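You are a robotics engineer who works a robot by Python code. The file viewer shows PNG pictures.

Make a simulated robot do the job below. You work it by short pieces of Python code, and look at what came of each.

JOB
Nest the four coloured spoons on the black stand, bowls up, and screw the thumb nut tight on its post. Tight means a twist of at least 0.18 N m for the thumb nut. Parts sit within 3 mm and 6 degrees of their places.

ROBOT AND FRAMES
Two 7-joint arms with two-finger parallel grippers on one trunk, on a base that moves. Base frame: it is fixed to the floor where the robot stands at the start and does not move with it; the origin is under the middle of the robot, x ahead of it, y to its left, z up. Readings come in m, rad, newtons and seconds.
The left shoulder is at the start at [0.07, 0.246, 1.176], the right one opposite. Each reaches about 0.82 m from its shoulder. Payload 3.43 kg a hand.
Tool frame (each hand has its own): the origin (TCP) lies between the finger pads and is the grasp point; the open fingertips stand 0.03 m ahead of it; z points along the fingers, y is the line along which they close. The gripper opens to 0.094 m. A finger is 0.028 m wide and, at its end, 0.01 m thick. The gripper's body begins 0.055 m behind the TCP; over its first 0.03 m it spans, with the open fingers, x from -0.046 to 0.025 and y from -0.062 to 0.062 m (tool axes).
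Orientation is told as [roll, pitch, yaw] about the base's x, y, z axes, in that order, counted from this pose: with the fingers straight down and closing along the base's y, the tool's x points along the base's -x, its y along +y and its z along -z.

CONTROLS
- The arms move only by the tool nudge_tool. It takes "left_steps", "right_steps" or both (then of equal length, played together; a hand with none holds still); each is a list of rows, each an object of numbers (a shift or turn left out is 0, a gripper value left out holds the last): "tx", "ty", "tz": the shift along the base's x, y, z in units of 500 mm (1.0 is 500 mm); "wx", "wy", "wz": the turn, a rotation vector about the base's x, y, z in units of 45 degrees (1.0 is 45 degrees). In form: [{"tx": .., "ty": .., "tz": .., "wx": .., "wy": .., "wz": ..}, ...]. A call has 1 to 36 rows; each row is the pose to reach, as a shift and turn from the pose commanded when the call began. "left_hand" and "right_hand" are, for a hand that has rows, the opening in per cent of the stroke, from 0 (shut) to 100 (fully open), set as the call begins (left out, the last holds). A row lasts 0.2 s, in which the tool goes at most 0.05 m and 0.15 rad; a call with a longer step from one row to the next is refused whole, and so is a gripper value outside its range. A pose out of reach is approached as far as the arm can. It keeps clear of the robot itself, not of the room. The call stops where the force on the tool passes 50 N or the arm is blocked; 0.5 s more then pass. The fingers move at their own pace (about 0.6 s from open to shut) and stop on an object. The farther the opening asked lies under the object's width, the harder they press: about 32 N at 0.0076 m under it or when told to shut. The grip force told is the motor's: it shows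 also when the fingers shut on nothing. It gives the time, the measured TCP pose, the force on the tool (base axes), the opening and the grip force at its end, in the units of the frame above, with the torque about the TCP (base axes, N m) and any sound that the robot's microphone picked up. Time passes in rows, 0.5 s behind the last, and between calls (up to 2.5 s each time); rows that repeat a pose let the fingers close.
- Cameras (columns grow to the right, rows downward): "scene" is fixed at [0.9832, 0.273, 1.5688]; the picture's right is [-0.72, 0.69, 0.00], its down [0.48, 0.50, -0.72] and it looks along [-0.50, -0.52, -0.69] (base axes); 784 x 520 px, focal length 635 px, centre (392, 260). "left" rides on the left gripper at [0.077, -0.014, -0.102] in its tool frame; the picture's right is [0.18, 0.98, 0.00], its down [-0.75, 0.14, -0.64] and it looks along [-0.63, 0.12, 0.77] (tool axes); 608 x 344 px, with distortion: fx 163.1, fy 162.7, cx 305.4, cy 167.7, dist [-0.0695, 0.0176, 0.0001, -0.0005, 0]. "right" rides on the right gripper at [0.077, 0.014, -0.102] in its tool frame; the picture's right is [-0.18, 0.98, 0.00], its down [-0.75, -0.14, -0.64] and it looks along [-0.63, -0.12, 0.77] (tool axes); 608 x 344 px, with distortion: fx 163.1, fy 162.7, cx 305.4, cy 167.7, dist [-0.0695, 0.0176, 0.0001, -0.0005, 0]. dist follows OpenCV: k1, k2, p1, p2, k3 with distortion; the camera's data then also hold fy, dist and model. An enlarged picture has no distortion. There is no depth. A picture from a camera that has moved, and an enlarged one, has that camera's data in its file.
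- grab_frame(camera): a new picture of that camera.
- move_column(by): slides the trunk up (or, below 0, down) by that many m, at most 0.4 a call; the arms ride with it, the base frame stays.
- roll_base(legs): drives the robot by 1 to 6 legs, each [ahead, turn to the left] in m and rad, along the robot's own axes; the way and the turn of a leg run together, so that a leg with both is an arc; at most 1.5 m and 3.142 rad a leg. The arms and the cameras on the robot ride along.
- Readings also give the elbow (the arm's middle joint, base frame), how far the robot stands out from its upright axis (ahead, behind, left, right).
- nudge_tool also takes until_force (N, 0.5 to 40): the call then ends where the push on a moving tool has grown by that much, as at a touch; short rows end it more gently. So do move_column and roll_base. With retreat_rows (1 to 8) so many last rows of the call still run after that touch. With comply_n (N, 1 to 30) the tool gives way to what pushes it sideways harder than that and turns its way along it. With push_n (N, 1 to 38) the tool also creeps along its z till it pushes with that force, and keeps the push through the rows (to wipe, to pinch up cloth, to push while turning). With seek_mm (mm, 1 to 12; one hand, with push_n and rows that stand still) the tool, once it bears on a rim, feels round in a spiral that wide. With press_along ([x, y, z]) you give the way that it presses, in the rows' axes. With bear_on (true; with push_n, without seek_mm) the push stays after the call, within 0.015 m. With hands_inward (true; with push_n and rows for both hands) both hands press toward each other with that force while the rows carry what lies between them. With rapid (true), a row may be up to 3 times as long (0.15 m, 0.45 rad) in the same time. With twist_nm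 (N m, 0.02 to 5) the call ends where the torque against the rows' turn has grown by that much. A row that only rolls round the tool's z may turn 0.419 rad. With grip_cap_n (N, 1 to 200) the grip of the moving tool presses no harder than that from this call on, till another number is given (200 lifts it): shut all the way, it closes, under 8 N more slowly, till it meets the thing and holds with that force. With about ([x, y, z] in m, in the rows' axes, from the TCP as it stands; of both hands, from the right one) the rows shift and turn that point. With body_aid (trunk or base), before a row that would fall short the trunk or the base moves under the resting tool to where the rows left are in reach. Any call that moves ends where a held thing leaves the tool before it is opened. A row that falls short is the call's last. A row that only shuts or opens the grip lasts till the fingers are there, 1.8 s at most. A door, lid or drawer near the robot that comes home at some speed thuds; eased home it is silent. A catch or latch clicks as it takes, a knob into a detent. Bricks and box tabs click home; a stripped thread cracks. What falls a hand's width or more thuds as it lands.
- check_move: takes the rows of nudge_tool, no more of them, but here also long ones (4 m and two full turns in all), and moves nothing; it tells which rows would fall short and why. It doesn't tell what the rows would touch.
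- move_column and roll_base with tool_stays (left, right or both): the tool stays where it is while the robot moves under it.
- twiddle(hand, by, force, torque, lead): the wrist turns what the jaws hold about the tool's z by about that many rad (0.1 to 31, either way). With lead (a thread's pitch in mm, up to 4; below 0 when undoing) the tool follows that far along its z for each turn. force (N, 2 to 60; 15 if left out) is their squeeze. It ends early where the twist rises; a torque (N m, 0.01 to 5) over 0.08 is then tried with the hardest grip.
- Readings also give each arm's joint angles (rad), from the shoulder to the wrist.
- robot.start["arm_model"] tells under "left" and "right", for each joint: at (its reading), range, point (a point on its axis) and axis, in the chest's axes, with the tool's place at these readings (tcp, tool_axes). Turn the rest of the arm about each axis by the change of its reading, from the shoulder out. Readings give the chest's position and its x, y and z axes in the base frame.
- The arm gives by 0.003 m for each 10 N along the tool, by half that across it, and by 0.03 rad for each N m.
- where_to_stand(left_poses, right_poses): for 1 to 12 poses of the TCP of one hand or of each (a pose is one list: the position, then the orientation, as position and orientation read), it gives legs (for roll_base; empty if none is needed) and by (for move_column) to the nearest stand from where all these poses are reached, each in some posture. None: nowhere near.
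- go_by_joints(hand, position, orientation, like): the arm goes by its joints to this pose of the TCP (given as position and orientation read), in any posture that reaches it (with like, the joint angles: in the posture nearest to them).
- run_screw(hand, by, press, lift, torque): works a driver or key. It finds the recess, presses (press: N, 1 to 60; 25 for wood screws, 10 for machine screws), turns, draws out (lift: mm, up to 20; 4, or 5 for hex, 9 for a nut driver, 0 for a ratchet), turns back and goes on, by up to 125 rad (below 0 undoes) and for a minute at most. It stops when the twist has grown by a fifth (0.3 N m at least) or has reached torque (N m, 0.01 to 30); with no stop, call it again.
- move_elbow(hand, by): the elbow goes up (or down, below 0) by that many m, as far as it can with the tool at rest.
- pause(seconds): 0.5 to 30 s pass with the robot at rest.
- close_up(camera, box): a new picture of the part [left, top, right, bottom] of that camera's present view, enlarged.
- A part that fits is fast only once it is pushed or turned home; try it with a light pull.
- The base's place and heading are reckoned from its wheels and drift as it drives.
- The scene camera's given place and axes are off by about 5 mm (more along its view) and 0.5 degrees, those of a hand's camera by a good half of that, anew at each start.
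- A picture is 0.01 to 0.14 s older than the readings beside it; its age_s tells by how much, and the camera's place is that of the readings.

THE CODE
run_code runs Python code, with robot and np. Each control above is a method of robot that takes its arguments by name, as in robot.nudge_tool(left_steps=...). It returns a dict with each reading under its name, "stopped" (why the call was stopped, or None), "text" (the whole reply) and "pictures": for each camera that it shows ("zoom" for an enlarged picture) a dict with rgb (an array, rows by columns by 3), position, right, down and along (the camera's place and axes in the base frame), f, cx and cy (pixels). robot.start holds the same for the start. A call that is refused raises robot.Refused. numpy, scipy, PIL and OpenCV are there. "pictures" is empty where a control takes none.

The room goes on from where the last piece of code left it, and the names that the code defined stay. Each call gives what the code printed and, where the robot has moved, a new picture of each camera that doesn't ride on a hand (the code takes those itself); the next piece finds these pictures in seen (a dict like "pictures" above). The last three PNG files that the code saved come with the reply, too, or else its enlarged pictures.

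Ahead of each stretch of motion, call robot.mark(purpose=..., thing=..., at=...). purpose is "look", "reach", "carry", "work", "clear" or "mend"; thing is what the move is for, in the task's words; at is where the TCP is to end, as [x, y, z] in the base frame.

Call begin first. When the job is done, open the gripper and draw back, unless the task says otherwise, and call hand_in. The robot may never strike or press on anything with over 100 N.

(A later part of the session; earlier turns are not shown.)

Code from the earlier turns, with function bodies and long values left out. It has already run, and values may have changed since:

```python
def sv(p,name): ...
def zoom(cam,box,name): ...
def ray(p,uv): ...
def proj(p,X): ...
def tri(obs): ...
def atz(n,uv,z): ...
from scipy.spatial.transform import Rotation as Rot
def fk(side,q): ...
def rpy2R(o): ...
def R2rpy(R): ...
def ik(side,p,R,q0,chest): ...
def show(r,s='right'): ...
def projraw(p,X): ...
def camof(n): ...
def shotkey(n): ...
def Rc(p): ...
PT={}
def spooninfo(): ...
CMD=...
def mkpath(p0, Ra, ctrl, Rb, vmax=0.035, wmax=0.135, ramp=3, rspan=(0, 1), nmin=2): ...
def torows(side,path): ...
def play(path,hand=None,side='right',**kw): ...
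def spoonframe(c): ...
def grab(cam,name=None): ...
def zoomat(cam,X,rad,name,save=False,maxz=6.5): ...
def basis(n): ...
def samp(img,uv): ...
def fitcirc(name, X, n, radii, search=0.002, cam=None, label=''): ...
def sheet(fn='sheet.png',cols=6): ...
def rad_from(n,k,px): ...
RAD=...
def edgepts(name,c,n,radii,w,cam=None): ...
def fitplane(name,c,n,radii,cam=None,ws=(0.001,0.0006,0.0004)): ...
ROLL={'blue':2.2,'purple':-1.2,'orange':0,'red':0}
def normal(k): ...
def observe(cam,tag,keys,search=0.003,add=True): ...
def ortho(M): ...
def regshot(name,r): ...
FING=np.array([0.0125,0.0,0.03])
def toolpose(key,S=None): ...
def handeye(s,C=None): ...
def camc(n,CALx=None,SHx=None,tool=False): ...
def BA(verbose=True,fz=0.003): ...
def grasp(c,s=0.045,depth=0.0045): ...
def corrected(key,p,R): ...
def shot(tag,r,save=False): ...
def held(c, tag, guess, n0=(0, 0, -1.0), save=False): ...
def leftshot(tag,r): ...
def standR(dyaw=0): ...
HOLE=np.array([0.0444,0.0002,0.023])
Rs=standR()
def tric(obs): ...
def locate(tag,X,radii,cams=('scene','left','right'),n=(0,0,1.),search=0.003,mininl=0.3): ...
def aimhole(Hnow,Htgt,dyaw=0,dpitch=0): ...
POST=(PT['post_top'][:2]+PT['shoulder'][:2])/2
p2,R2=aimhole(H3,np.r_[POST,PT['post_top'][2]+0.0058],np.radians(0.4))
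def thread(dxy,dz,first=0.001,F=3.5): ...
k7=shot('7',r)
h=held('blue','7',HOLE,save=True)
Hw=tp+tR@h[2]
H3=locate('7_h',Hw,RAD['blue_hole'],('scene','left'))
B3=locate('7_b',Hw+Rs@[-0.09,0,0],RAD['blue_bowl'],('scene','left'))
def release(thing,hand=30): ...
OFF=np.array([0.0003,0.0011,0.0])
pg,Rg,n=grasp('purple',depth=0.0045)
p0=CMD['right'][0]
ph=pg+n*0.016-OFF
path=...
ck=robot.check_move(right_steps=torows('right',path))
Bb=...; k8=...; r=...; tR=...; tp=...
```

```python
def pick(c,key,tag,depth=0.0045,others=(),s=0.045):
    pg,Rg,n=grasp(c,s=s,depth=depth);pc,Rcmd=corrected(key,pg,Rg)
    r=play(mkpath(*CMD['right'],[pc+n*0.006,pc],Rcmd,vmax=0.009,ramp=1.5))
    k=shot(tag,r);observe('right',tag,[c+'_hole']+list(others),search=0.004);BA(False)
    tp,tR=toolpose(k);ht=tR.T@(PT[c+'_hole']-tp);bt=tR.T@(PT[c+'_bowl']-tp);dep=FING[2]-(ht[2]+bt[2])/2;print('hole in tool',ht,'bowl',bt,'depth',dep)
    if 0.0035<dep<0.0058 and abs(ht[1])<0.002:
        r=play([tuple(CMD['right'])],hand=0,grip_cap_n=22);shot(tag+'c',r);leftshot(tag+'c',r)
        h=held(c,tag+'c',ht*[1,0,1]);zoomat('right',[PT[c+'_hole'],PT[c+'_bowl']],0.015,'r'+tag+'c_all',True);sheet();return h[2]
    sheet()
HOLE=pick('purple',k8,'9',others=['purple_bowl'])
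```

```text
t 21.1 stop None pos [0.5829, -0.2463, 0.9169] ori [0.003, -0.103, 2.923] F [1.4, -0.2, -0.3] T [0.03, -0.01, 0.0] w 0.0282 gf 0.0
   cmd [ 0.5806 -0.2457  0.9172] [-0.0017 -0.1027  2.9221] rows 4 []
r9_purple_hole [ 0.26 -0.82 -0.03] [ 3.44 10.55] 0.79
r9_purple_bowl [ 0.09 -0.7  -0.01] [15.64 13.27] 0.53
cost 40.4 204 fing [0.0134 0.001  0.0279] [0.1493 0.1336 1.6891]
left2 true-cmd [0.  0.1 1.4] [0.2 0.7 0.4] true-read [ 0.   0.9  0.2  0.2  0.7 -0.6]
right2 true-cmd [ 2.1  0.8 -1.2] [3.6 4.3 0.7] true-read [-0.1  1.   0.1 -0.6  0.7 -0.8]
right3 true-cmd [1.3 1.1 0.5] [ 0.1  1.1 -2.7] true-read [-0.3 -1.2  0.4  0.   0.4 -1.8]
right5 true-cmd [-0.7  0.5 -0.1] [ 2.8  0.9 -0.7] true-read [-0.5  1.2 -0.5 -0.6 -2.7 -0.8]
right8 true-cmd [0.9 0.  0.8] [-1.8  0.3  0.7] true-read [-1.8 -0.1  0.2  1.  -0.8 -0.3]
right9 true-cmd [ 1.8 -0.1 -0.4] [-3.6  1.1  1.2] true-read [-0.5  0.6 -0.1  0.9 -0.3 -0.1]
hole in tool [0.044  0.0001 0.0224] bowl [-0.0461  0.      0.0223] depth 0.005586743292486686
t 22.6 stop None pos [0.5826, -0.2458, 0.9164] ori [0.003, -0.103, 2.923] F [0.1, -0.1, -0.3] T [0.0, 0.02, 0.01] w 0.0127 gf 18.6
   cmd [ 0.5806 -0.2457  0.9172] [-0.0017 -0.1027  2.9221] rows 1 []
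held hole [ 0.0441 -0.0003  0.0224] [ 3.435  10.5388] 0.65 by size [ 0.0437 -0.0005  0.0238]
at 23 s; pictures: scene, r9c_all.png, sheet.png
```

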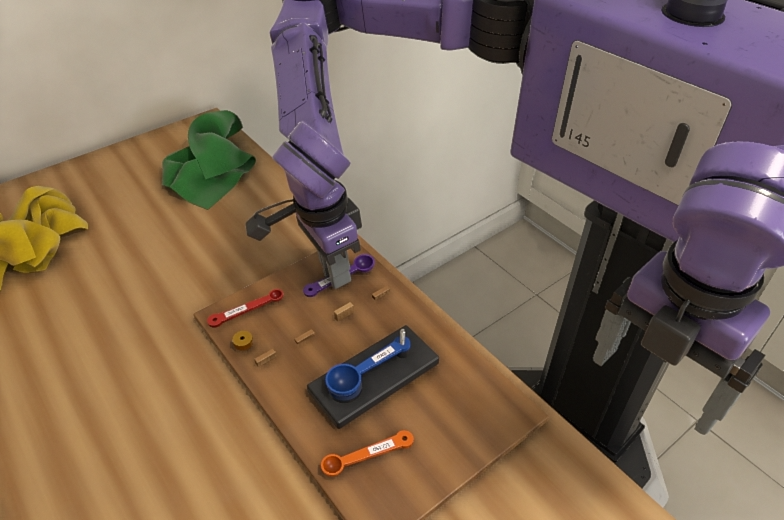

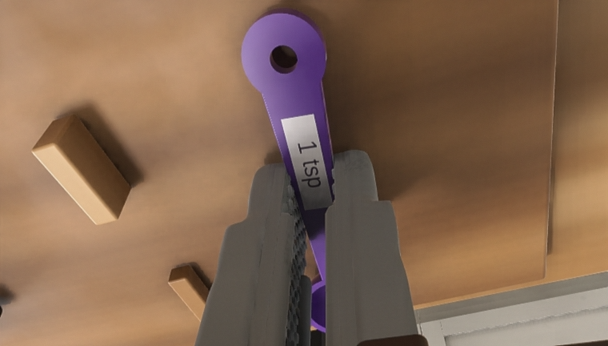

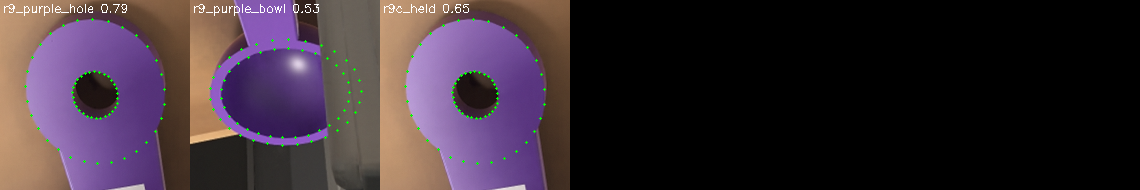

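```python
for c in ROLL: RAD[c+'_hole']=[0.00342,0.01055]
RAD.update({'blue_bowl':[0.0215,0.01915],'purple_bowl':[0.01563,0.01327],'orange_bowl':[0.01282,0.01045],'red_bowl':[0.0106,0.0083],'ring':[0.0211,0.0161],'shoulder':[0.0091]})
def measure_over(c,tag,r,bowl=True):
    k=shot(tag,r);leftshot(tag,r);h=held(c,tag,HOLE,save=True);p,R=CMD['right'];Hw=p+OFF+R@h[2]
    H=locate(tag+'_h',Hw,RAD[c+'_hole'],('scene','left'),search=0.004);B=None
    if H is not None: print('hole - post top',(H-np.r_[POST,PT['post_top'][2]])*1000,'hole - cmd-based',(H-Hw+OFF)*1000)
    if bowl:
        B=locate(tag+'_b',(H if H is not None else Hw)+R@[-0.09,0,0],RAD[c+'_bowl'],('scene','left'),search=0.003,mininl=0.25)
        if B is not None and H is not None: v=B-H;print('v',v*1000,'heading',np.degrees(np.arctan2(v[1],v[0])),'bowl-ring',(B-PT['ring'])*1000)
    sheet();return H,B
POST=(PT['post_top'][:2]+PT['shoulder'][:2])/2;OFF=np.array([0.0003,0.0011,0.0002])
Rs=standR(np.radians(0.2));tgt=np.r_[POST,PT['post_top'][2]+0.0085]-Rs@HOLE-OFF;fin=np.r_[POST,PT['shoulder'][2]+0.010]-Rs@HOLE
p0=CMD['right'][0];path=mkpath(*CMD['right'],[p0+[0,0,0.08],p0+[0,0.02,0.11],tgt+[0,0,0.06],tgt+[0,0,0.03],tgt],Rs,vmax=0.018,wmax=0.148,rspan=(0.06,0.85),ramp=2)
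print(np.array([np.r_[p+R@HOLE,p+R@(HOLE-[0.09,0,0]),np.degrees(R2rpy(R))[2]] for p,R in path])[::2]);ck=robot.check_move(right_steps=torows('right',path));print(ck['text'])
if 'every row is in reach' in ck['text'] and R2rpy(path[12][1])[2]>0:
    robot.mark(purpose='carry',thing='purple spoon (1 tsp)',at=fin.tolist())
    r=play(path);print(r['right_joint angles']);H3,B3=measure_over('purple','10',r)
```

```text
[[  0.6213  -0.2543   0.8949   0.5339  -0.2349   0.9042 167.4264]
 [  0.6218  -0.2524   0.9262   0.5349  -0.2308   0.9354 166.0408]
 [  0.6222  -0.2507   0.9548   0.5438  -0.2074   0.9638 151.115 ]
 [  0.6203  -0.2471   0.9692   0.5579  -0.1828   0.9776 134.1409]
 [  0.6165  -0.2403   0.9787   0.5755  -0.1605   0.9862 117.1867]
 [  0.6113  -0.2298   0.9856   0.5953  -0.1415   0.9918 100.2554]
 [  0.6058  -0.2153   0.9905   0.6162  -0.126    0.9954  83.3448]
 [  0.601   -0.1968   0.9939   0.6369  -0.1144   0.9974  66.4489]
 [  0.5979  -0.1747   0.9956   0.6562  -0.1062   0.9979  49.56  ]
 [  0.5973  -0.1496   0.9957   0.6731  -0.101    0.9969  32.6711]
 [  0.6001  -0.1221   0.9934   0.6867  -0.0976   0.9938  15.7784]
 [  0.6073  -0.0922   0.986    0.6972  -0.094    0.986   -1.1188]
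 [  0.6138  -0.0766   0.9603   0.7033  -0.0858   0.9603  -5.9052]]
every row is in reach
t 28.3 stop None pos [0.6597, -0.0815, 0.9765] ori [0.006, -0.001, -0.101] F [-0.3, 0.9, -1.1] T [0.04, 0.02, -0.02] w 0.0127 gf 18.8
   cmd [ 0.6577 -0.0807  0.9782] [-0.      0.     -0.1031] rows 26 []
[2.051, 0.461, 1.0, 1.782, -0.799, -1.381, 1.613]
held hole [ 0.0441 -0.0003  0.0224] [ 3.447  10.5902] 0.62 by size [ 0.0443 -0.0002  0.0219]
  s10_h [-0.32 -1.05  0.  ] [ 3.34 10.49] 0.6
  l10_h [-0.58 -0.95  0.  ] [ 3.32 10.18] 0.47
10_h [ 0.6136 -0.0766  0.9558] [0.01, 0.01]
hole - post top [-0.4331 -1.155   8.2852] hole - cmd-based [-0.154  -0.0846 -0.0148]
  s10_b [0.44 1.   0.  ] [15.46 13.21] 0.4
  l10_b [ 0.47 -0.36  0.  ] [15.77 13.5 ] 0.35
10_b [ 0.7034 -0.0853  0.9559] [0.51, 0.51]
v [89.7311 -8.7373  0.1353] heading -5.561450789227601 bowl-ring [-0.2894 -0.3709 47.6492]
at 28 s; pictures: scene, r10_held.png, sheet.png
```

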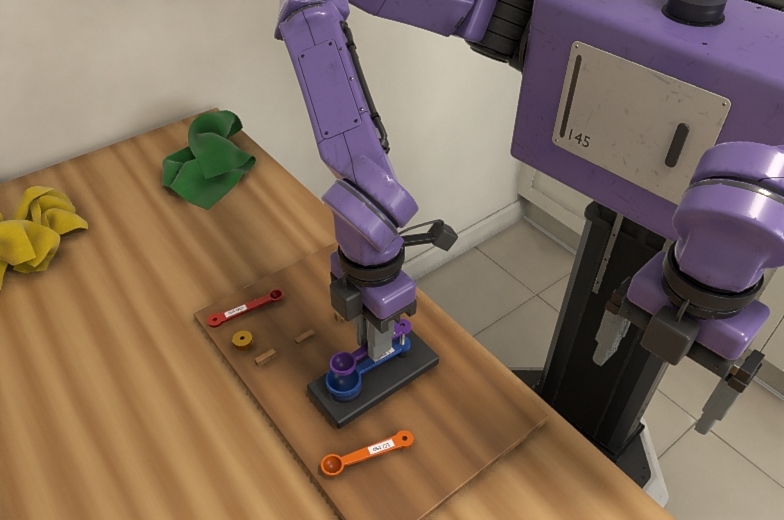

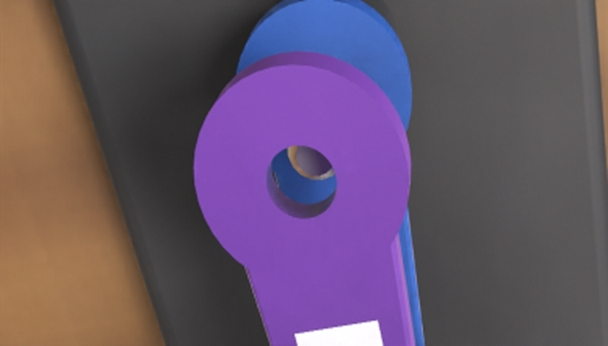

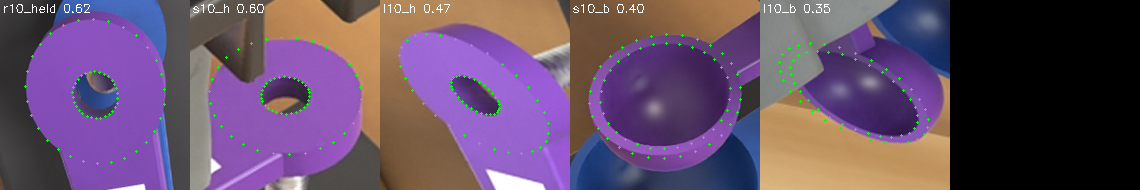

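```python
def rollof(nm,X,radii,tool=False):
    cam=camc(nm,tool=tool);c,n,rr,inl=fitplane(nm,np.array(X),np.array([0,0,-1. if tool else 1.]),radii,cam=cam,ws=(0.0011,0.001,0.0007,0.0005,0.0004))
    R=np.eye(3) if tool else CMD['right'][1];print(nm,'pitch',np.degrees(n@R[:,0]).round(1),'roll(n.y)',np.degrees(n@R[:,1]).round(1),rr*1000,round(inl,2));return proj(cam,c),n
a=rollof('r10_held',HOLE,RAD['purple_hole'],True);b=rollof('s10_h',H3,RAD['purple_hole']);c=rollof('l10_h',H3,RAD['purple_hole']);d_=rollof('s10_b',B3,RAD['purple_bowl']);e=rollof('l10_b',B3,RAD['purple_bowl'])
print(tric([('s10_h',b[0]),('l10_h',c[0])]),tric([('s10_b',d_[0]),('l10_b',e[0])]))
rollof('s8_b',Bb,RAD['blue_bowl']);rollof('l8_b',Bb,RAD['blue_bowl'])
zoomat('left',[H3,PT['shoulder'],B3],0.02,'l10_all',True);zoomat('scene',[H3,PT['shoulder'],B3,PT['ring']],0.02,'s10_all',True);
```

```text
r10_held pitch -0.5 roll(n.y) -2.5 [ 3.4656 10.6137] 0.75
s10_h pitch 0.2 roll(n.y) -3.0 [ 3.4028 10.5662] 0.71
l10_h pitch -0.2 roll(n.y) -2.8 [ 3.398  10.5776] 0.71
s10_b pitch 0.0 roll(n.y) -2.8 [15.5524 13.2266] 0.85
l10_b pitch -0.1 roll(n.y) -2.9 [15.5023 13.198 ] 0.59
(array([ 0.6137, -0.0766,  0.9559]), [0.03, 0.03]) (array([ 0.7034, -0.0853,  0.9557]), [0.05, 0.05])
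s8_b pitch -0.0 roll(n.y) -0.1 [21.4445 19.1264] 0.94
l8_b pitch 0.0 roll(n.y) -0.2 [21.4456 19.1059] 0.9
at 28 s; pictures: l10_all.png, s10_all.png
```

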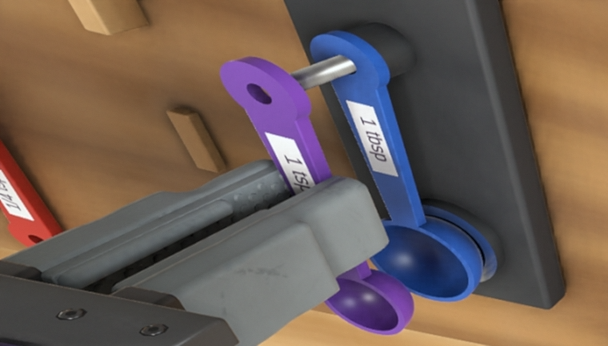

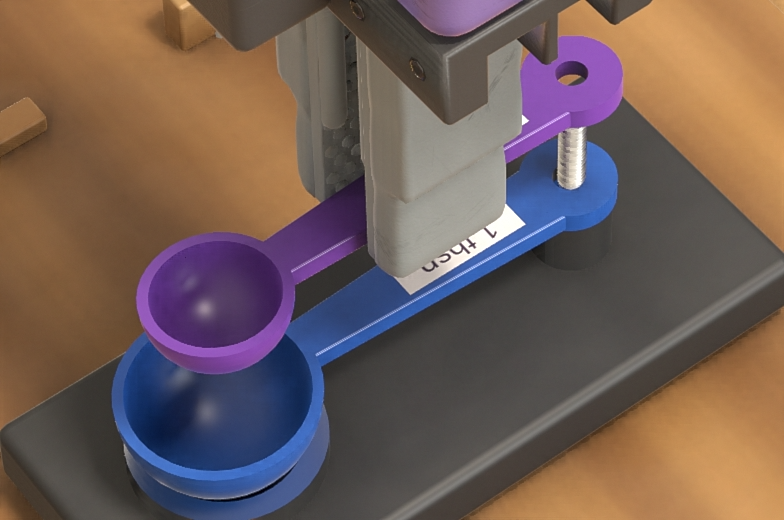

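```python
r=thread([0.0002,0.0007],H3[2]-(PT['shoulder'][2]+0.0105),first=0.002)
def measure_seated(c,tag,r):
    k=shot(tag,r);leftshot(tag,r);h=held(c,tag,HOLE,save=True);p,R=CMD['right'];Hw=p+R@h[2]
    H=locate(tag+'_h',Hw,RAD[c+'_hole'],('scene','left'),mininl=0.2);B=locate(tag+'_b',Hw+R@[-0.09,0,0],RAD[c+'_bowl'],('scene','left'),mininl=0.2);sheet()
    if H is not None: print('hole-shoulder',(H-PT['shoulder'])*1000)
    if B is not None: print('bowl-ring',(B-np.r_[PT['ring'][:2],PT['shoulder'][2]])*1000)
    zoomat('left',[Hw,PT['post_top'],Hw+R@[-0.09,0,0]],0.02,'l'+tag+'_all',True);return H,B
H3,B3=measure_seated('purple','11',r)
```

```text
t 30.4 stop None pos [0.6585, -0.0803, 0.9503] ori [0.007, 0.0, -0.1] F [0.3, -0.6, 1.0] T [-0.01, -0.07, -0.02] w 0.0127 gf 18.5
   cmd [ 0.6579 -0.08    0.9509] [-0.      0.     -0.1031] rows 8 []
held hole [ 0.0442 -0.0004  0.0224] [ 3.4761 10.4884] 0.35 by size [ 0.044  -0.0005  0.0231]
  s11_h [0.13 0.51 0.  ] [ 3.   10.63] 0.3
  l11_h [ 1.03 -0.24  0.  ] [ 3.51 10.48] 0.36
11_h [ 0.6145 -0.075   0.9294] [0.14, 0.14]
  s11_b [0.53 1.25 0.  ] [15.37 13.05] 0.31
  l11_b [ 1.67 -0.07  0.  ] [15.72 13.49] 0.32
11_b [ 0.7042 -0.0837  0.9295] [0.35, 0.35]
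hole-shoulder [ 0.3574  0.3378 11.4289]
bowl-ring [ 0.5249  1.2119 11.4854]
at 30 s; pictures: scene, r11_held.png, sheet.png, l11_all.png
```

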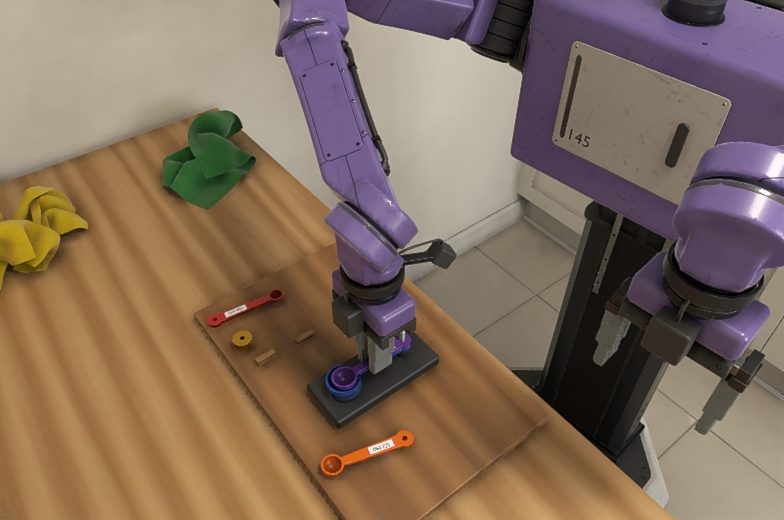

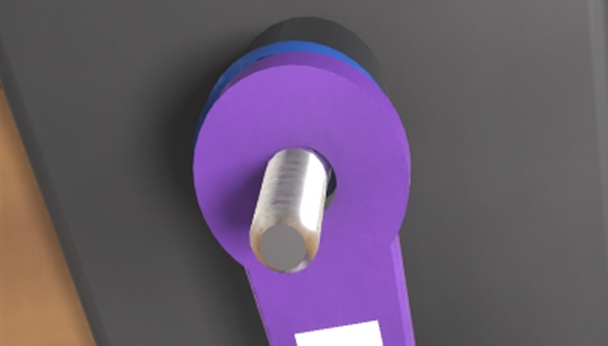

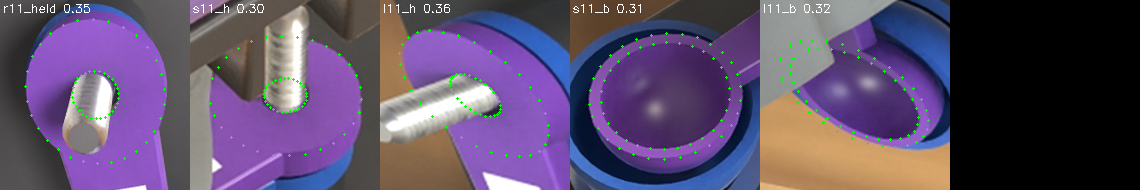

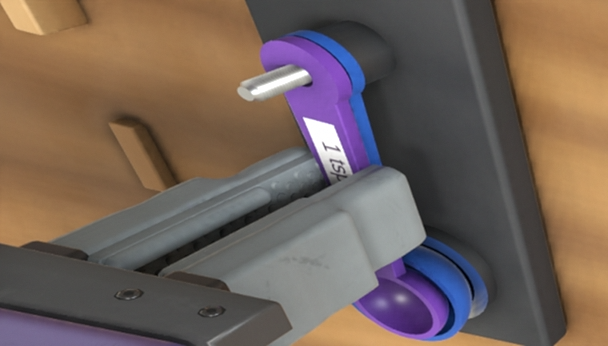

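```python
OFF=np.array([0.001,0.0008,0.0])
pg,Rg,n=grasp('orange',depth=0.0045);p0=CMD['right'][0];ph=pg+n*0.016-OFF
path=mkpath(*CMD['right'],[p0+[0,0,0.06],ph+n*0.075,ph],Rg,vmax=0.02,rspan=(0.2,0.85),ramp=2)
print(np.array([np.r_[p,np.degrees(R2rpy(R))] for p,R in path]));ck=robot.check_move(right_steps=torows('right',path));print(ck['text'])
def stackcheck(c,i,tag):
    H=locate(tag+'_'+c+'h',PT['shoulder']+[0,0,0.005*i],RAD[c+'_hole'],('scene','left'),mininl=0.2,search=0.002);B=locate(tag+'_'+c+'b',np.r_[PT['ring'][:2],PT['shoulder'][2]+0.005*i],RAD[c+'_bowl'],('scene','left'),mininl=0.2,search=0.004)
    print(c,'hole-shoulder',None if H is None else np.round((H-PT['shoulder'])*1000,2),'bowl-ring',None if B is None else np.round((B-np.r_[PT['ring'][:2],PT['shoulder'][2]])*1000,2));return H,B
if 'every row is in reach' in ck['text']:
    r=release('purple spoon (1 tsp)')
    robot.mark(purpose='reach',thing='orange spoon (1/2 tsp)',at=pg.tolist())
    r=play(path);print(r['right_joint angles'])
    k12=shot('12',r,True);leftshot('12',r)
    observe('right','12',['orange_hole','orange_bowl','red_bowl','red_hole'],search=0.004);BA(False)
    tp,tR=toolpose(k12);print('hole in tool',tR.T@(PT['orange_hole']-tp),'bowl',tR.T@(PT['orange_bowl']-tp))
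    Hp,Bp=stackcheck('purple',2,'12');sheet()
```

```text
[[  0.6581  -0.0799   0.9554  -0.       0.      -5.9052]
 [  0.6603  -0.0774   0.9685  -0.       0.      -5.9052]
 [  0.6678  -0.0693   0.9827  -0.0048  -0.0396  -6.0333]
 [  0.6787  -0.0574   0.9908  -0.0685  -0.6669  -8.0558]
 [  0.6911  -0.0443   0.9927  -0.1254  -1.7209 -11.4418]
 [  0.7033  -0.0315   0.9891  -0.1173  -2.8517 -15.0709]
 [  0.7145  -0.0202   0.9804  -0.0565  -3.7829 -18.0685]
 [  0.7235  -0.0117   0.9672  -0.0045  -4.2751 -19.66  ]
 [  0.7295  -0.0069   0.9508   0.      -4.3119 -19.7794]
 [  0.7318  -0.0057   0.9375   0.      -4.3119 -19.7794]
 [  0.7322  -0.0057   0.9329   0.      -4.3119 -19.7794]]
every row is in reach
t 30.9 stop None pos [0.6587, -0.0803, 0.9501] ori [0.007, 0.0, -0.1] F [-0.8, -0.1, 0.0] T [0.02, 0.0, 0.03] w 0.0291 gf 0.1
   cmd [ 0.6579 -0.08    0.9509] [-0.      0.     -0.1031] rows 1 []
t 33.6 stop None pos [0.7331, -0.0042, 0.933] ori [-0.004, -0.078, -0.347] F [0.1, -0.7, -0.1] T [0.02, -0.05, -0.01] w 0.0291 gf 0.1
   cmd [ 0.7322 -0.0057  0.9329] [ 0.     -0.0753 -0.3452] rows 11 []
[1.885, 0.086, 0.962, 1.3, -0.782, -1.326, 1.759]
r12_orange_hole [ 0.01 -0.36  0.01] [ 3.41 10.48] 0.82
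r12_orange_bowl [-0.26 -0.28 -0.01] [12.74 10.43] 0.7
r12_red_bowl [ 0.17  0.08 -0.01] [10.52  8.17] 0.55
r12_red_hole [ 0.15 -0.17 -0.01] [ 3.31 10.48] 0.51
cost 41.4 218 fing [0.0134 0.001  0.0278] [0.1485 0.1322 1.675 ]
left2 true-cmd [0.1 0.1 1.4] [0.3 0.7 0.4] true-read [ 0.1  0.9  0.2  0.3  0.7 -0.6]
right2 true-cmd [ 2.2  0.7 -1.3] [3.4 4.3 0.7] true-read [-0.   0.9  0.  -0.8  0.7 -0.8]
right3 true-cmd [1.3 1.  0.5] [-0.1  1.1 -2.8] true-read [-0.2 -1.3  0.4 -0.1  0.4 -1.8]
right5 true-cmd [-0.6  0.4 -0.1] [ 2.7  1.  -0.7] true-read [-0.4  1.1 -0.5 -0.7 -2.7 -0.8]
right8 true-cmd [ 0.9 -0.   0.8] [-1.8  0.3  0.7] true-read [-1.9 -0.2  0.2  1.  -0.8 -0.3]
right9 true-cmd [ 1.8 -0.1 -0.4] [-3.6  1.1  1.2] true-read [-0.5  0.5 -0.1  0.9 -0.3 -0.1]
right12 true-cmd [0.9 1.8 0.5] [-3.8 -0.3 -2.3] true-read [ 0.   0.3  0.4  0.9  0.9 -0.2]
hole in tool [ 0.0445 -0.0009  0.0398] bowl [-0.0456 -0.0008  0.04  ]
  s12_purpleh [-0.8   0.98  0.  ] [ 3.55 10.72] 0.13
  l12_purpleh [0.14 0.55 0.  ] [ 3.3  10.57] 0.45
  s12_purpleb [ 1.38 -1.84  0.  ] [15.88 13.  ] 0.14
  l12_purpleb [0.21 0.34 0.  ] [15.57 13.2 ] 0.8
purple hole-shoulder None bowl-ring None
at 34 s; pictures: scene, right12.png, sheet.png
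```

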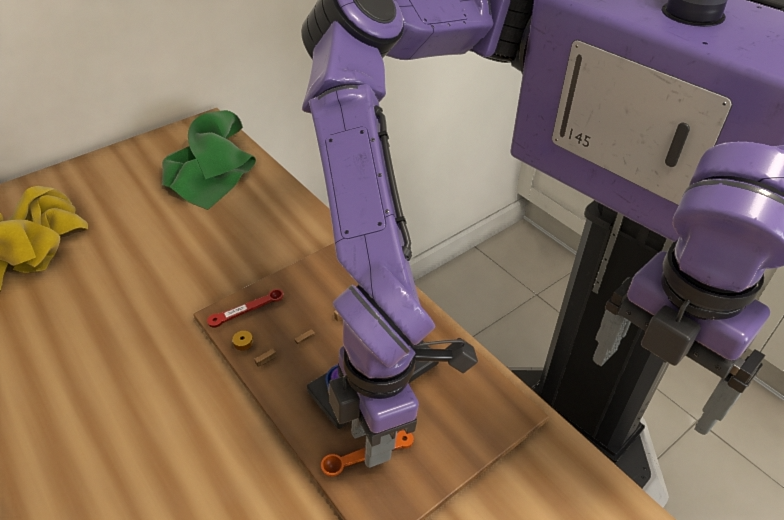

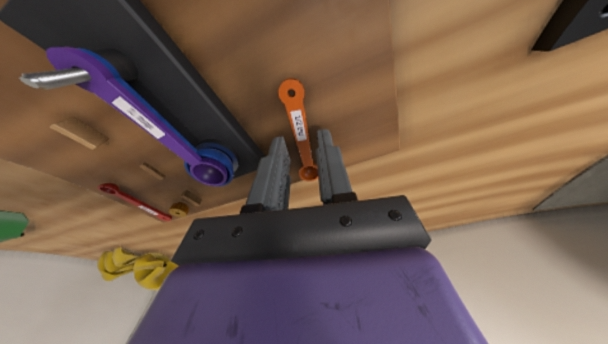

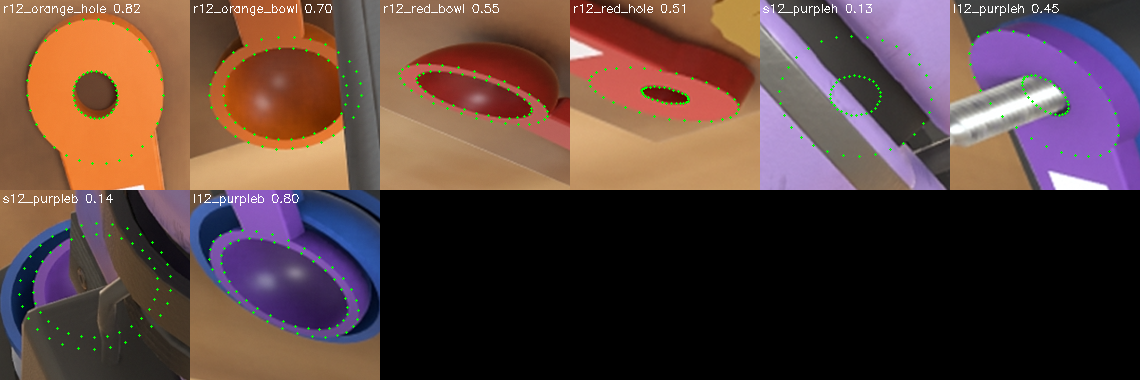

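```python
HOLE=pick('orange',k12,'13',depth=0.0044,others=['orange_bowl'])
if HOLE is not None: rollof('r13c_held',HOLE,RAD['orange_hole'],True)
```

```text
t 35.0 stop None pos [0.7342, -0.0076, 0.9166] ori [0.007, -0.073, -0.348] F [0.3, 0.6, -0.1] T [-0.01, 0.0, -0.01] w 0.0291 gf 0.0
   cmd [ 0.7336 -0.0073  0.9165] [ 0.0034 -0.0736 -0.3438] rows 4 []
r13_orange_hole [-0.84 -0.76 -0.04] [ 3.43 10.5 ] 0.83
r13_orange_bowl [-1.1  -0.65 -0.06] [12.76 10.44] 0.61
cost 42.9 228 fing [0.0134 0.001  0.0278] [0.1482 0.1315 1.6715]
left2 true-cmd [0.1 0.1 1.4] [0.2 0.7 0.4] true-read [ 0.1  0.9  0.2  0.2  0.7 -0.6]
right2 true-cmd [ 2.2  0.7 -1.3] [3.4 4.4 0.6] true-read [ 0.   0.8 -0.  -0.8  0.8 -0.9]
right3 true-cmd [1.4 0.9 0.5] [-0.1  1.2 -2.8] true-read [-0.2 -1.4  0.4 -0.1  0.5 -1.9]
right5 true-cmd [-0.6  0.3 -0.2] [ 2.7  1.  -0.8] true-read [-0.4  1.1 -0.6 -0.7 -2.7 -0.9]
right8 true-cmd [ 0.9 -0.1  0.8] [-1.8  0.3  0.7] true-read [-1.9 -0.2  0.2  1.  -0.8 -0.3]
right9 true-cmd [ 1.8 -0.1 -0.4] [-3.6  1.1  1.2] true-read [-0.5  0.5 -0.1  0.9 -0.3 -0.2]
right12 true-cmd [0.9 1.7 0.4] [-3.8 -0.4 -2.4] true-read [ 0.1  0.2  0.3  0.9  0.9 -0.3]
right13 true-cmd [1.4 0.4 0.4] [ 3.4 -0.3 -4.3] true-read [ 0.8  0.7  0.3 -0.2  0.3 -0.4]
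hole in tool [0.0458 0.0008 0.0234] bowl [-0.0443  0.001   0.0232] depth 0.00446778566737854
t 36.5 stop None pos [0.7343, -0.0079, 0.9169] ori [0.008, -0.07, -0.348] F [-0.5, 0.7, -0.5] T [0.05, 0.02, -0.01] w 0.0127 gf 22.0
   cmd [ 0.7336 -0.0073  0.9165] [ 0.0034 -0.0736 -0.3438] rows 1 []
held hole [ 0.0457 -0.0004  0.0234] [ 3.454 10.578] 0.81 by size [ 0.0458 -0.0004  0.0231]
r13c_held pitch 1.0 roll(n.y) -0.6 [ 3.4489 10.5713] 0.82
at 37 s; pictures: scene, r13c_all.png, sheet.png
```

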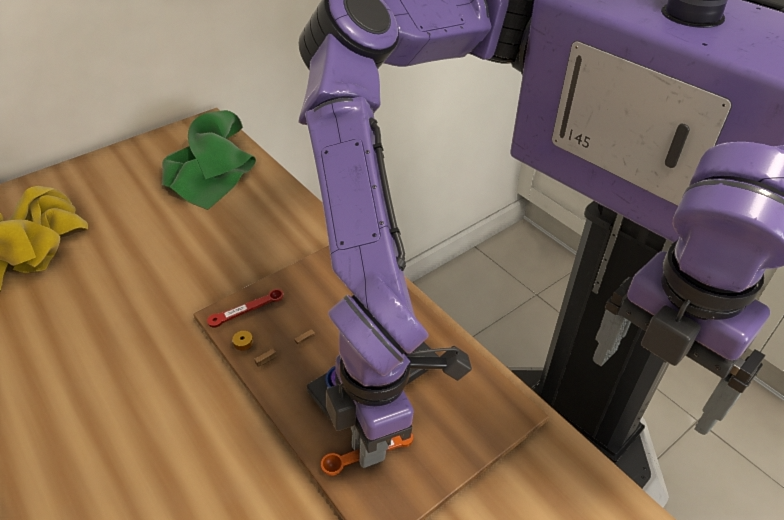

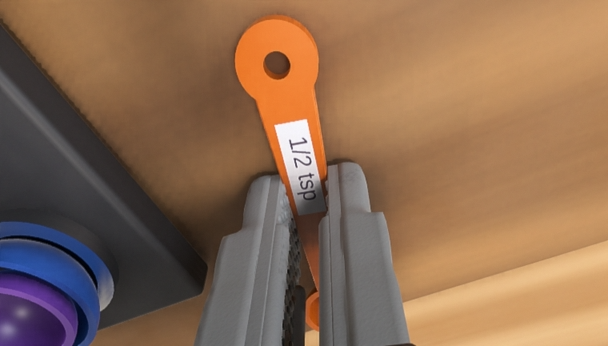

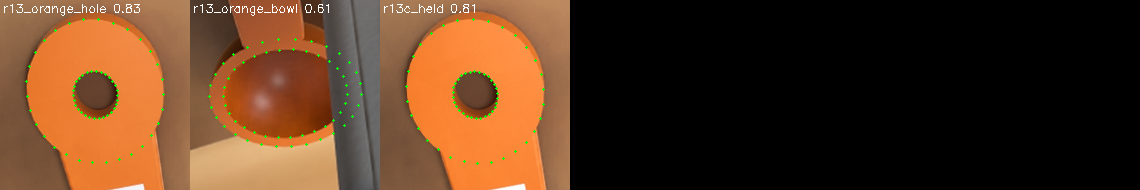

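```python
POST=(PT['post_top'][:2]+PT['shoulder'][:2])/2;OFF=np.array([0.0,0.0003,0.0002])
Rs=standR(HOLE[1]/0.033+np.radians(0.2));tgt=np.r_[POST,PT['post_top'][2]+0.0085]-Rs@HOLE-OFF;fin=np.r_[POST,PT['shoulder'][2]+0.015]-Rs@HOLE
p0=CMD['right'][0];path=mkpath(*CMD['right'],[p0+[0,0,0.085],tgt+[0,0,0.04],tgt+[0,0,0.018],tgt],Rs,vmax=0.021,rspan=(0.1,0.8),ramp=2.5)
print(np.array([np.r_[p+R@HOLE,p+R@(HOLE-[0.09,0,0]),np.degrees(R2rpy(R))[2]] for p,R in path]));ck=robot.check_move(right_steps=torows('right',path));print(ck['text'])
if 'every row is in reach' in ck['text']:
    robot.mark(purpose='carry',thing='orange spoon (1/2 tsp)',at=fin.tolist())
    r=play(path);print(r['right_joint angles']);H3,B3=measure_over('orange','14',r)
    rollof('s14_b',B3,RAD['orange_bowl']);rollof('l14_h',H3,RAD['orange_hole'])
```

```text
[[  0.6921   0.0071   0.8937   0.7766  -0.0232   0.9004 -19.6956]
 [  0.6912   0.0062   0.9054   0.7757  -0.0241   0.912  -19.6956]
 [  0.6873   0.0024   0.9232   0.7719  -0.0279   0.9298 -19.6829]
 [  0.6801  -0.005    0.9401   0.7649  -0.0345   0.9464 -19.1443]
 [  0.6699  -0.0155   0.9545   0.7554  -0.043    0.9602 -17.8188]
 [  0.6577  -0.0285   0.9659   0.7442  -0.0528   0.9705 -15.7498]
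 [  0.6439  -0.0433   0.9738   0.7315  -0.0635   0.9771 -12.9718]
 [  0.6292  -0.0595   0.9771   0.7179  -0.0744   0.9786  -9.5282]
 [  0.6167  -0.0734   0.9708   0.7061  -0.0839   0.9708  -6.6905]
 [  0.6143  -0.0758   0.9598   0.7037  -0.0863   0.9598  -6.6705]
 [  0.6142  -0.0759   0.9559   0.7036  -0.0863   0.9559  -6.6705]]
every row is in reach
t 39.2 stop None pos [0.6618, -0.0798, 0.9801] ori [0.0, -0.002, -0.118] F [-0.1, -0.8, 0.3] T [0.01, -0.02, 0.0] w 0.0127 gf 22.0
   cmd [ 0.6597 -0.0808  0.9793] [-0.      0.     -0.1164] rows 11 []
[2.053, 0.449, 0.998, 1.765, -0.789, -1.388, 1.625]
held hole [ 0.0457 -0.0004  0.0234] [ 3.4527 10.5898] 0.78 by size [ 0.0458 -0.0003  0.023 ]
  s14_h [1.53 0.57 0.  ] [ 3.39 10.55] 0.73
  l14_h [1.93 0.42 0.  ] [ 3.4  10.52] 0.82
14_h [ 0.616  -0.0748  0.9564] [0.01, 0.01]
hole - post top [1.7474 0.7775 8.8365] hole - cmd-based [1.7393 1.0756 0.5365]
  s14_b [0.08 0.3  0.  ] [12.78 10.45] 0.79
  l14_b [0.44 0.17 0.  ] [12.75 10.42] 0.63
14_b [ 0.7056 -0.0848  0.9567] [0.01, 0.01]
v [89.5865 -9.9898  0.2583] heading -6.362789444034888 bowl-ring [ 1.7856  0.3871 48.3221]
s14_b pitch 0.3 roll(n.y) -0.2 [12.7911 10.4629] 0.82
l14_h pitch 0.4 roll(n.y) -0.3 [ 3.3933 10.5295] 0.83
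at 39 s; pictures: scene, r14_held.png, sheet.png
```

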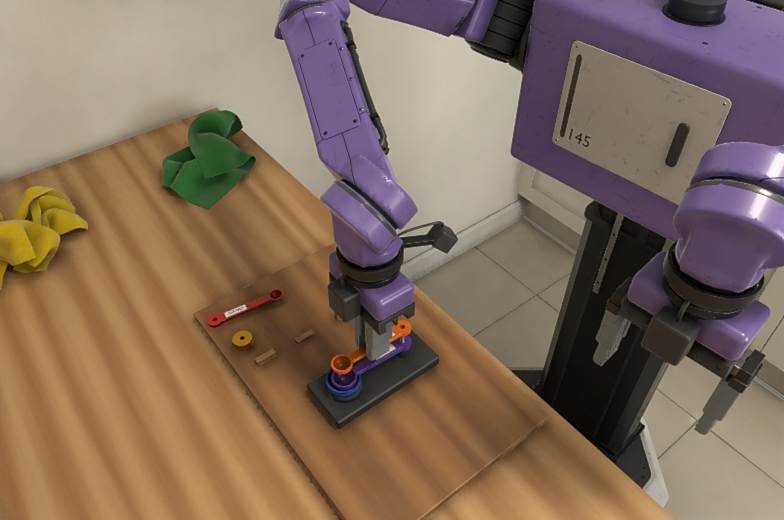

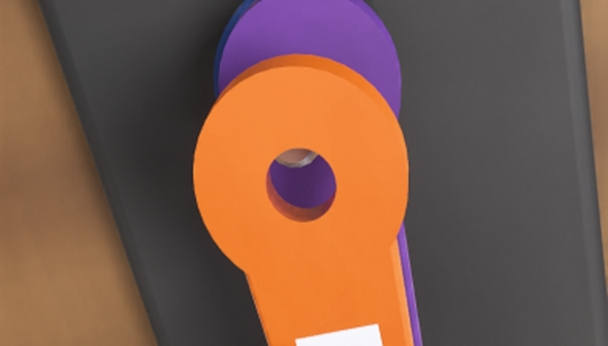

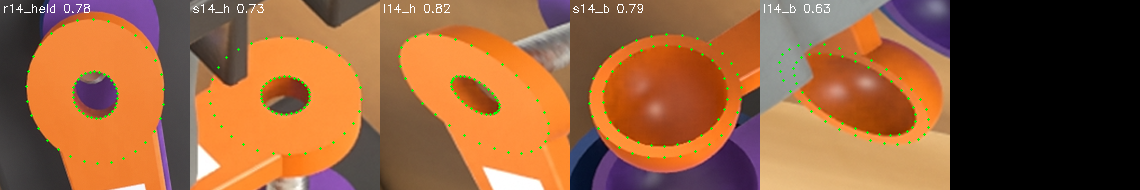

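```python
def insert(c,i,tag,H,dyaw=0,gain=0.9,extra=0.0002):
    Ht=np.r_[H[:2]+(POST-H[:2])*gain,PT['post_top'][2]+0.004];p2,R2=aimhole(H,Ht,dyaw);p0=CMD['right'][0]
    r=play([(np.r_[p2[:2],p0[2]-0.0017],R2),(p2,R2)])
    shot(tag,r);leftshot(tag,r);h=held(c,tag,HOLE);H=locate(tag+'_h',Ht,RAD[c+'_hole'],('scene','left'));e=H-np.r_[POST,PT['post_top'][2]];print('hole - post top',e*1000)
    if np.linalg.norm(e[:2])<0.0013 and np.linalg.norm(h[2]-HOLE)<0.0005:
        r=thread(-e[:2]*0.8,H[2]-(PT['shoulder'][2]+0.005*i+extra),first=0.0015)
        return measure_seated(c,tag+'s',r)
    sheet();return H,None
H3,B3=insert('orange',3,'15',H3,np.radians(0.3))
```

```text
t 40.0 stop None pos [0.6593, -0.081, 0.9741] ori [-0.001, -0.001, -0.11] F [-1.1, 0.8, -0.1] T [-0.03, 0.03, 0.02] w 0.0127 gf 21.8
   cmd [ 0.6581 -0.0812  0.9745] [-0.      0.     -0.1112] rows 2 []
held hole [ 0.0457 -0.0004  0.0234] [ 3.4513 10.5964] 0.72 by size [ 0.0458 -0.0003  0.0229]
  s15_h [-1.92 -0.52  0.  ] [ 3.38 10.53] 0.7
  l15_h [-1.11 -0.99  0.  ] [ 3.4  10.54] 0.85
15_h [ 0.6129 -0.0756  0.9523] [0.04, 0.04]
hole - post top [-1.3363 -0.0652  4.7191]
at 40 s; pictures: scene, sheet.png
```

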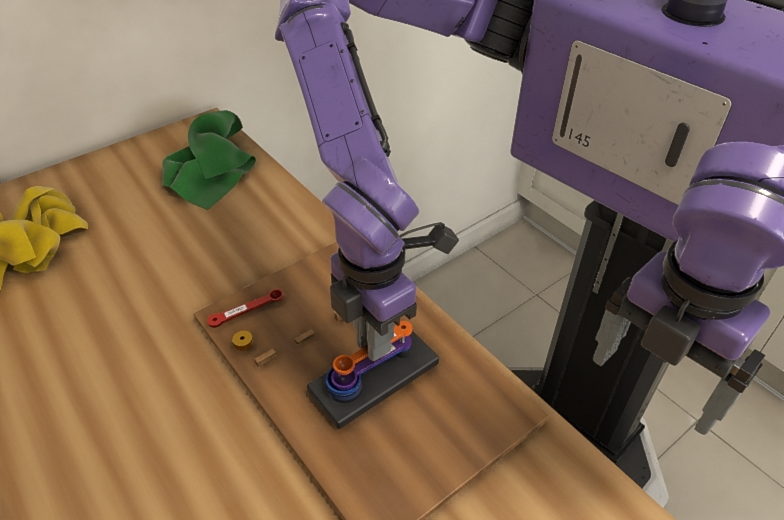

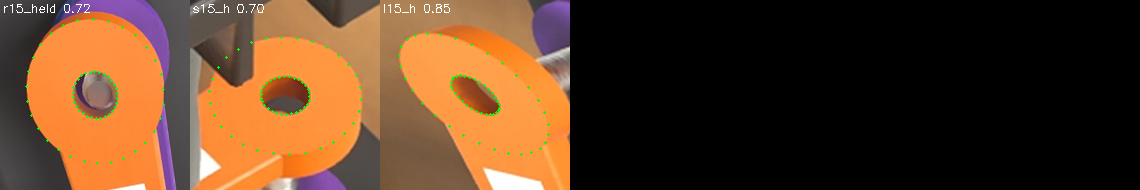

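```python
r=thread([0.0011,0.0],H3[2]-(PT['shoulder'][2]+0.0150),first=0.0008)
H3,B3=measure_seated('orange','16',r)
```

```text
t 41.9 stop None pos [0.6617, -0.0806, 0.9557] ori [-0.001, -0.003, -0.11] F [0.0, 0.0, 2.1] T [0.01, 0.02, 0.02] w 0.0127 gf 21.4
   cmd [ 0.6592 -0.0812  0.9552] [-0.      0.     -0.1112] rows 7 []
held hole [ 0.0457 -0.0004  0.0234] [ 3.45   10.5929] 0.56 by size [ 0.0458 -0.0004  0.0229]
  s16_h [-0.97  0.4   0.  ] [ 3.54 10.68] 0.49
  l16_h [ 0.44 -0.11  0.  ] [ 3.34 10.59] 0.52
16_h [ 0.6136 -0.0754  0.9331] [0.03, 0.03]
  s16_b [-0.61  1.35  0.  ] [12.83 10.46] 0.81
  l16_b [0.97 0.73 0.  ] [12.79 10.42] 0.65
16_b [ 0.7031 -0.0845  0.933 ] [0.01, 0.01]
hole-shoulder [-0.682   0.0678 15.0087]
bowl-ring [-0.6348  0.6277 14.9617]
at 42 s; pictures: scene, r16_held.png, sheet.png, l16_all.png
```

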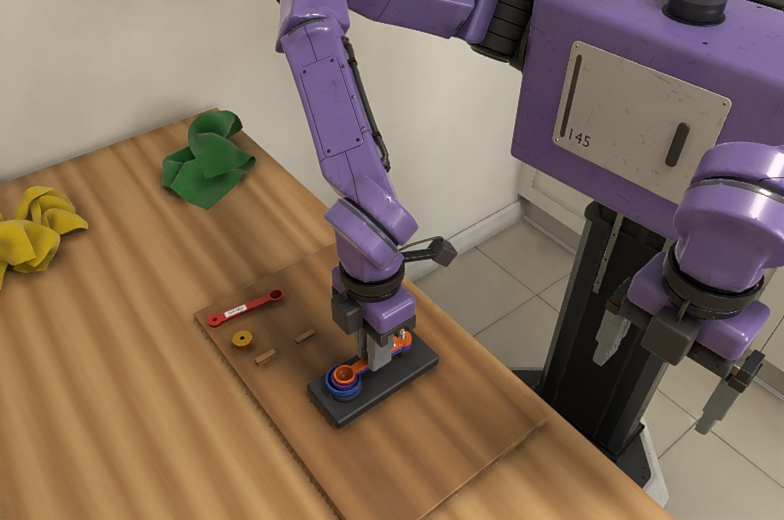

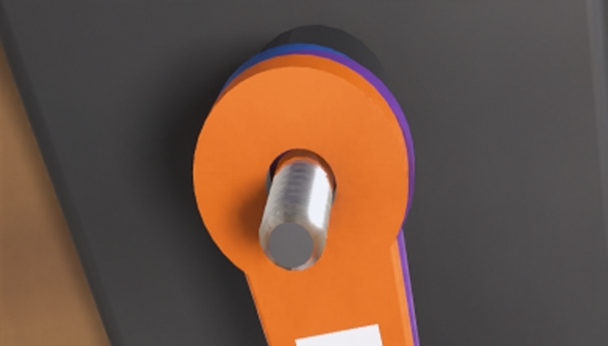

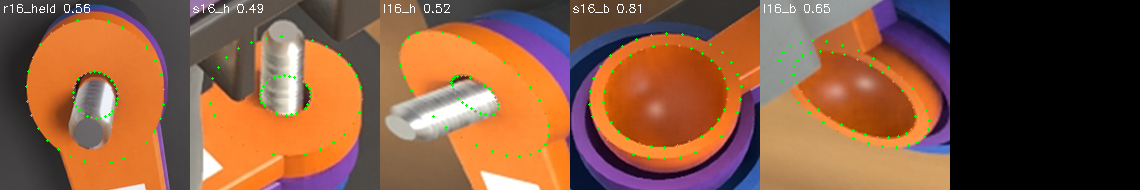

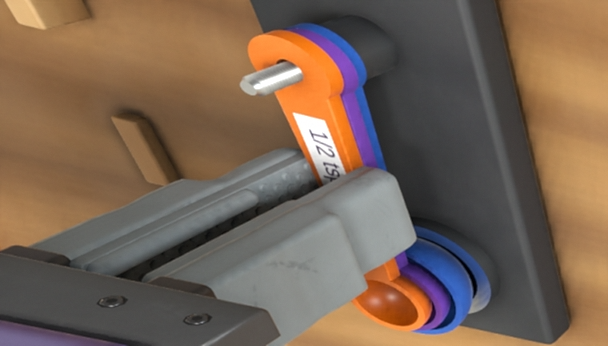

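```python
OFF=np.array([0.0012,0.0002,0.0])
pg,Rg,n=grasp('red',depth=0.0044);p0=CMD['right'][0];ph=pg+n*0.016-OFF
path=mkpath(*CMD['right'],[p0+[0,0,0.07],p0+[0,-0.02,0.08],ph+n*0.10,ph+n*0.055,ph],Rg,vmax=0.022,wmax=0.148,rspan=(0.08,0.9),ramp=2)
print(np.array([np.r_[p,np.degrees(R2rpy(R))] for p,R in path])[::2]);ck=robot.check_move(right_steps=torows('right',path));print(ck['text'])
if 'every row is in reach' in ck['text'] and R2rpy(path[10][1])[2]>0:
    r=release('orange spoon (1/2 tsp)')
    robot.mark(purpose='reach',thing='red spoon (1/4 tsp)',at=pg.tolist())
    r=play(path);print(r['right_joint angles'])
    k17=shot('17',r,True);leftshot('17',r)
    observe('right','17',['red_bowl','red_hole','nut'],search=0.004);BA(False)
    tp,tR=toolpose(k17);print('hole in tool',tR.T@(PT['red_hole']-tp),'bowl',tR.T@(PT['red_bowl']-tp))
    Ho,Bo=stackcheck('orange',3,'17');sheet()
    zoomat('right',PT['nut']-[0,0,0.007],0.022,'r17_nutside',True)
```

```text
[[  0.6592  -0.0813   0.9605  -0.       0.      -6.3705]
 [  0.6608  -0.0899   0.9961   0.0969  -0.0109  -2.6106]
 [  0.6654  -0.1096   1.0118   0.503   -0.1313  13.783 ]
 [  0.6703  -0.1292   1.0178   0.8587  -0.3614  30.1756]
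 [  0.6754  -0.149    1.0203   1.135   -0.6826  46.5672]
 [  0.6807  -0.169    1.0207   1.3094  -1.0686  62.9586]
 [  0.6861  -0.1891   1.0194   1.3678  -1.4882  79.3514]
 [  0.6915  -0.209    1.0164   1.3054  -1.9072  95.7473]
 [  0.6968  -0.2286   1.0116   1.1271  -2.2915 112.1479]
 [  0.7019  -0.2477   1.0046   0.8474  -2.6099 128.554 ]
 [  0.7067  -0.2661   0.9939   0.489   -2.8364 144.9651]
 [  0.711   -0.284    0.973    0.0811  -2.9524 161.3765]
 [  0.7112  -0.2903   0.9366   0.      -2.9611 164.5231]]
every row is in reach
t 42.6 stop None pos [0.6615, -0.0809, 0.9554] ori [0.0, -0.003, -0.112] F [0.2, 0.6, 0.5] T [-0.02, -0.02, -0.02] w 0.0286 gf 0.0
   cmd [ 0.6592 -0.0812  0.9552] [-0.      0.     -0.1112] rows 1 []
t 48.3 stop None pos [0.712, -0.2919, 0.9327] ori [0.003, -0.055, 2.87] F [-0.6, 0.2, 0.7] T [0.0, -0.03, -0.05] w 0.0286 gf 0.0
   cmd [ 0.7109 -0.2902  0.9313] [ 0.     -0.0517  2.8715] rows 26 []
[1.501, 0.97, 1.51, 1.604, -1.014, -1.798, -1.674]
r17_red_bowl [-0.35 -0.11  0.02] [10.65  8.31] 0.73
r17_red_hole [ 0.01 -0.23 -0.  ] [ 3.43 10.54] 0.81
r17_nut [ 0.01 -0.11  0.  ] [3.27] 0.98
cost 44.6 240 fing [0.0134 0.001  0.0277] [0.1477 0.1311 1.6573]
left2 true-cmd [0.1 0.1 1.4] [0.2 0.7 0.4] true-read [ 0.1  0.9  0.2  0.2  0.7 -0.6]
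right2 true-cmd [ 2.2  0.6 -1.3] [3.4 4.4 0.6] true-read [-0.   0.8 -0.  -0.8  0.7 -0.9]
right3 true-cmd [1.3 0.9 0.4] [-0.1  1.2 -2.9] true-read [-0.3 -1.4  0.4 -0.1  0.5 -1.9]
right5 true-cmd [-0.6  0.3 -0.2] [ 2.7  1.  -0.9] true-read [-0.4  1.1 -0.6 -0.7 -2.7 -1. ]
right8 true-cmd [ 0.8 -0.1  0.8] [-1.8  0.4  0.7] true-read [-2.  -0.2  0.2  1.  -0.7 -0.3]
right9 true-cmd [ 1.7 -0.1 -0.4] [-3.6  1.1  1.2] true-read [-0.6  0.5 -0.1  0.9 -0.2 -0.2]
right12 true-cmd [0.9 1.7 0.3] [-3.8 -0.3 -2.5] true-read [ 0.   0.1  0.3  0.8  0.9 -0.4]
right13 true-cmd [1.4 0.4 0.3] [ 3.4 -0.3 -4.4] true-read [ 0.7  0.7  0.3 -0.2  0.3 -0.4]
right17 true-cmd [ 0.9 -1.4  1. ] [-3.   2.5 -1.6] true-read [-0.3  0.3 -0.4 -1.  -1.5 -0.3]
hole in tool [ 0.0449 -0.0018  0.0402] bowl [-0.0451 -0.0016  0.0403]
  s17_orangeh [-0.78  0.02  0.  ] [ 3.51 10.58] 0.59
  l17_orangeh [-0.79  0.1   0.  ] [ 3.41 10.58] 0.57
17_orangeh [ 0.6134 -0.0755  0.9331] [0.03, 0.03]
  s17_orangeb [-0.66  0.65  0.  ] [12.81 10.44] 0.84
  l17_orangeb [-0.72  0.65  0.  ] [12.83 10.4 ] 0.87
17_orangeb [ 0.703  -0.0846  0.9331] [0.01, 0.01]
orange hole-shoulder [-0.78  0.04 14.98] bowl-ring [-0.68  0.61 14.95]
at 48 s; pictures: scene, right17.png, sheet.png, r17_nutside.png
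```

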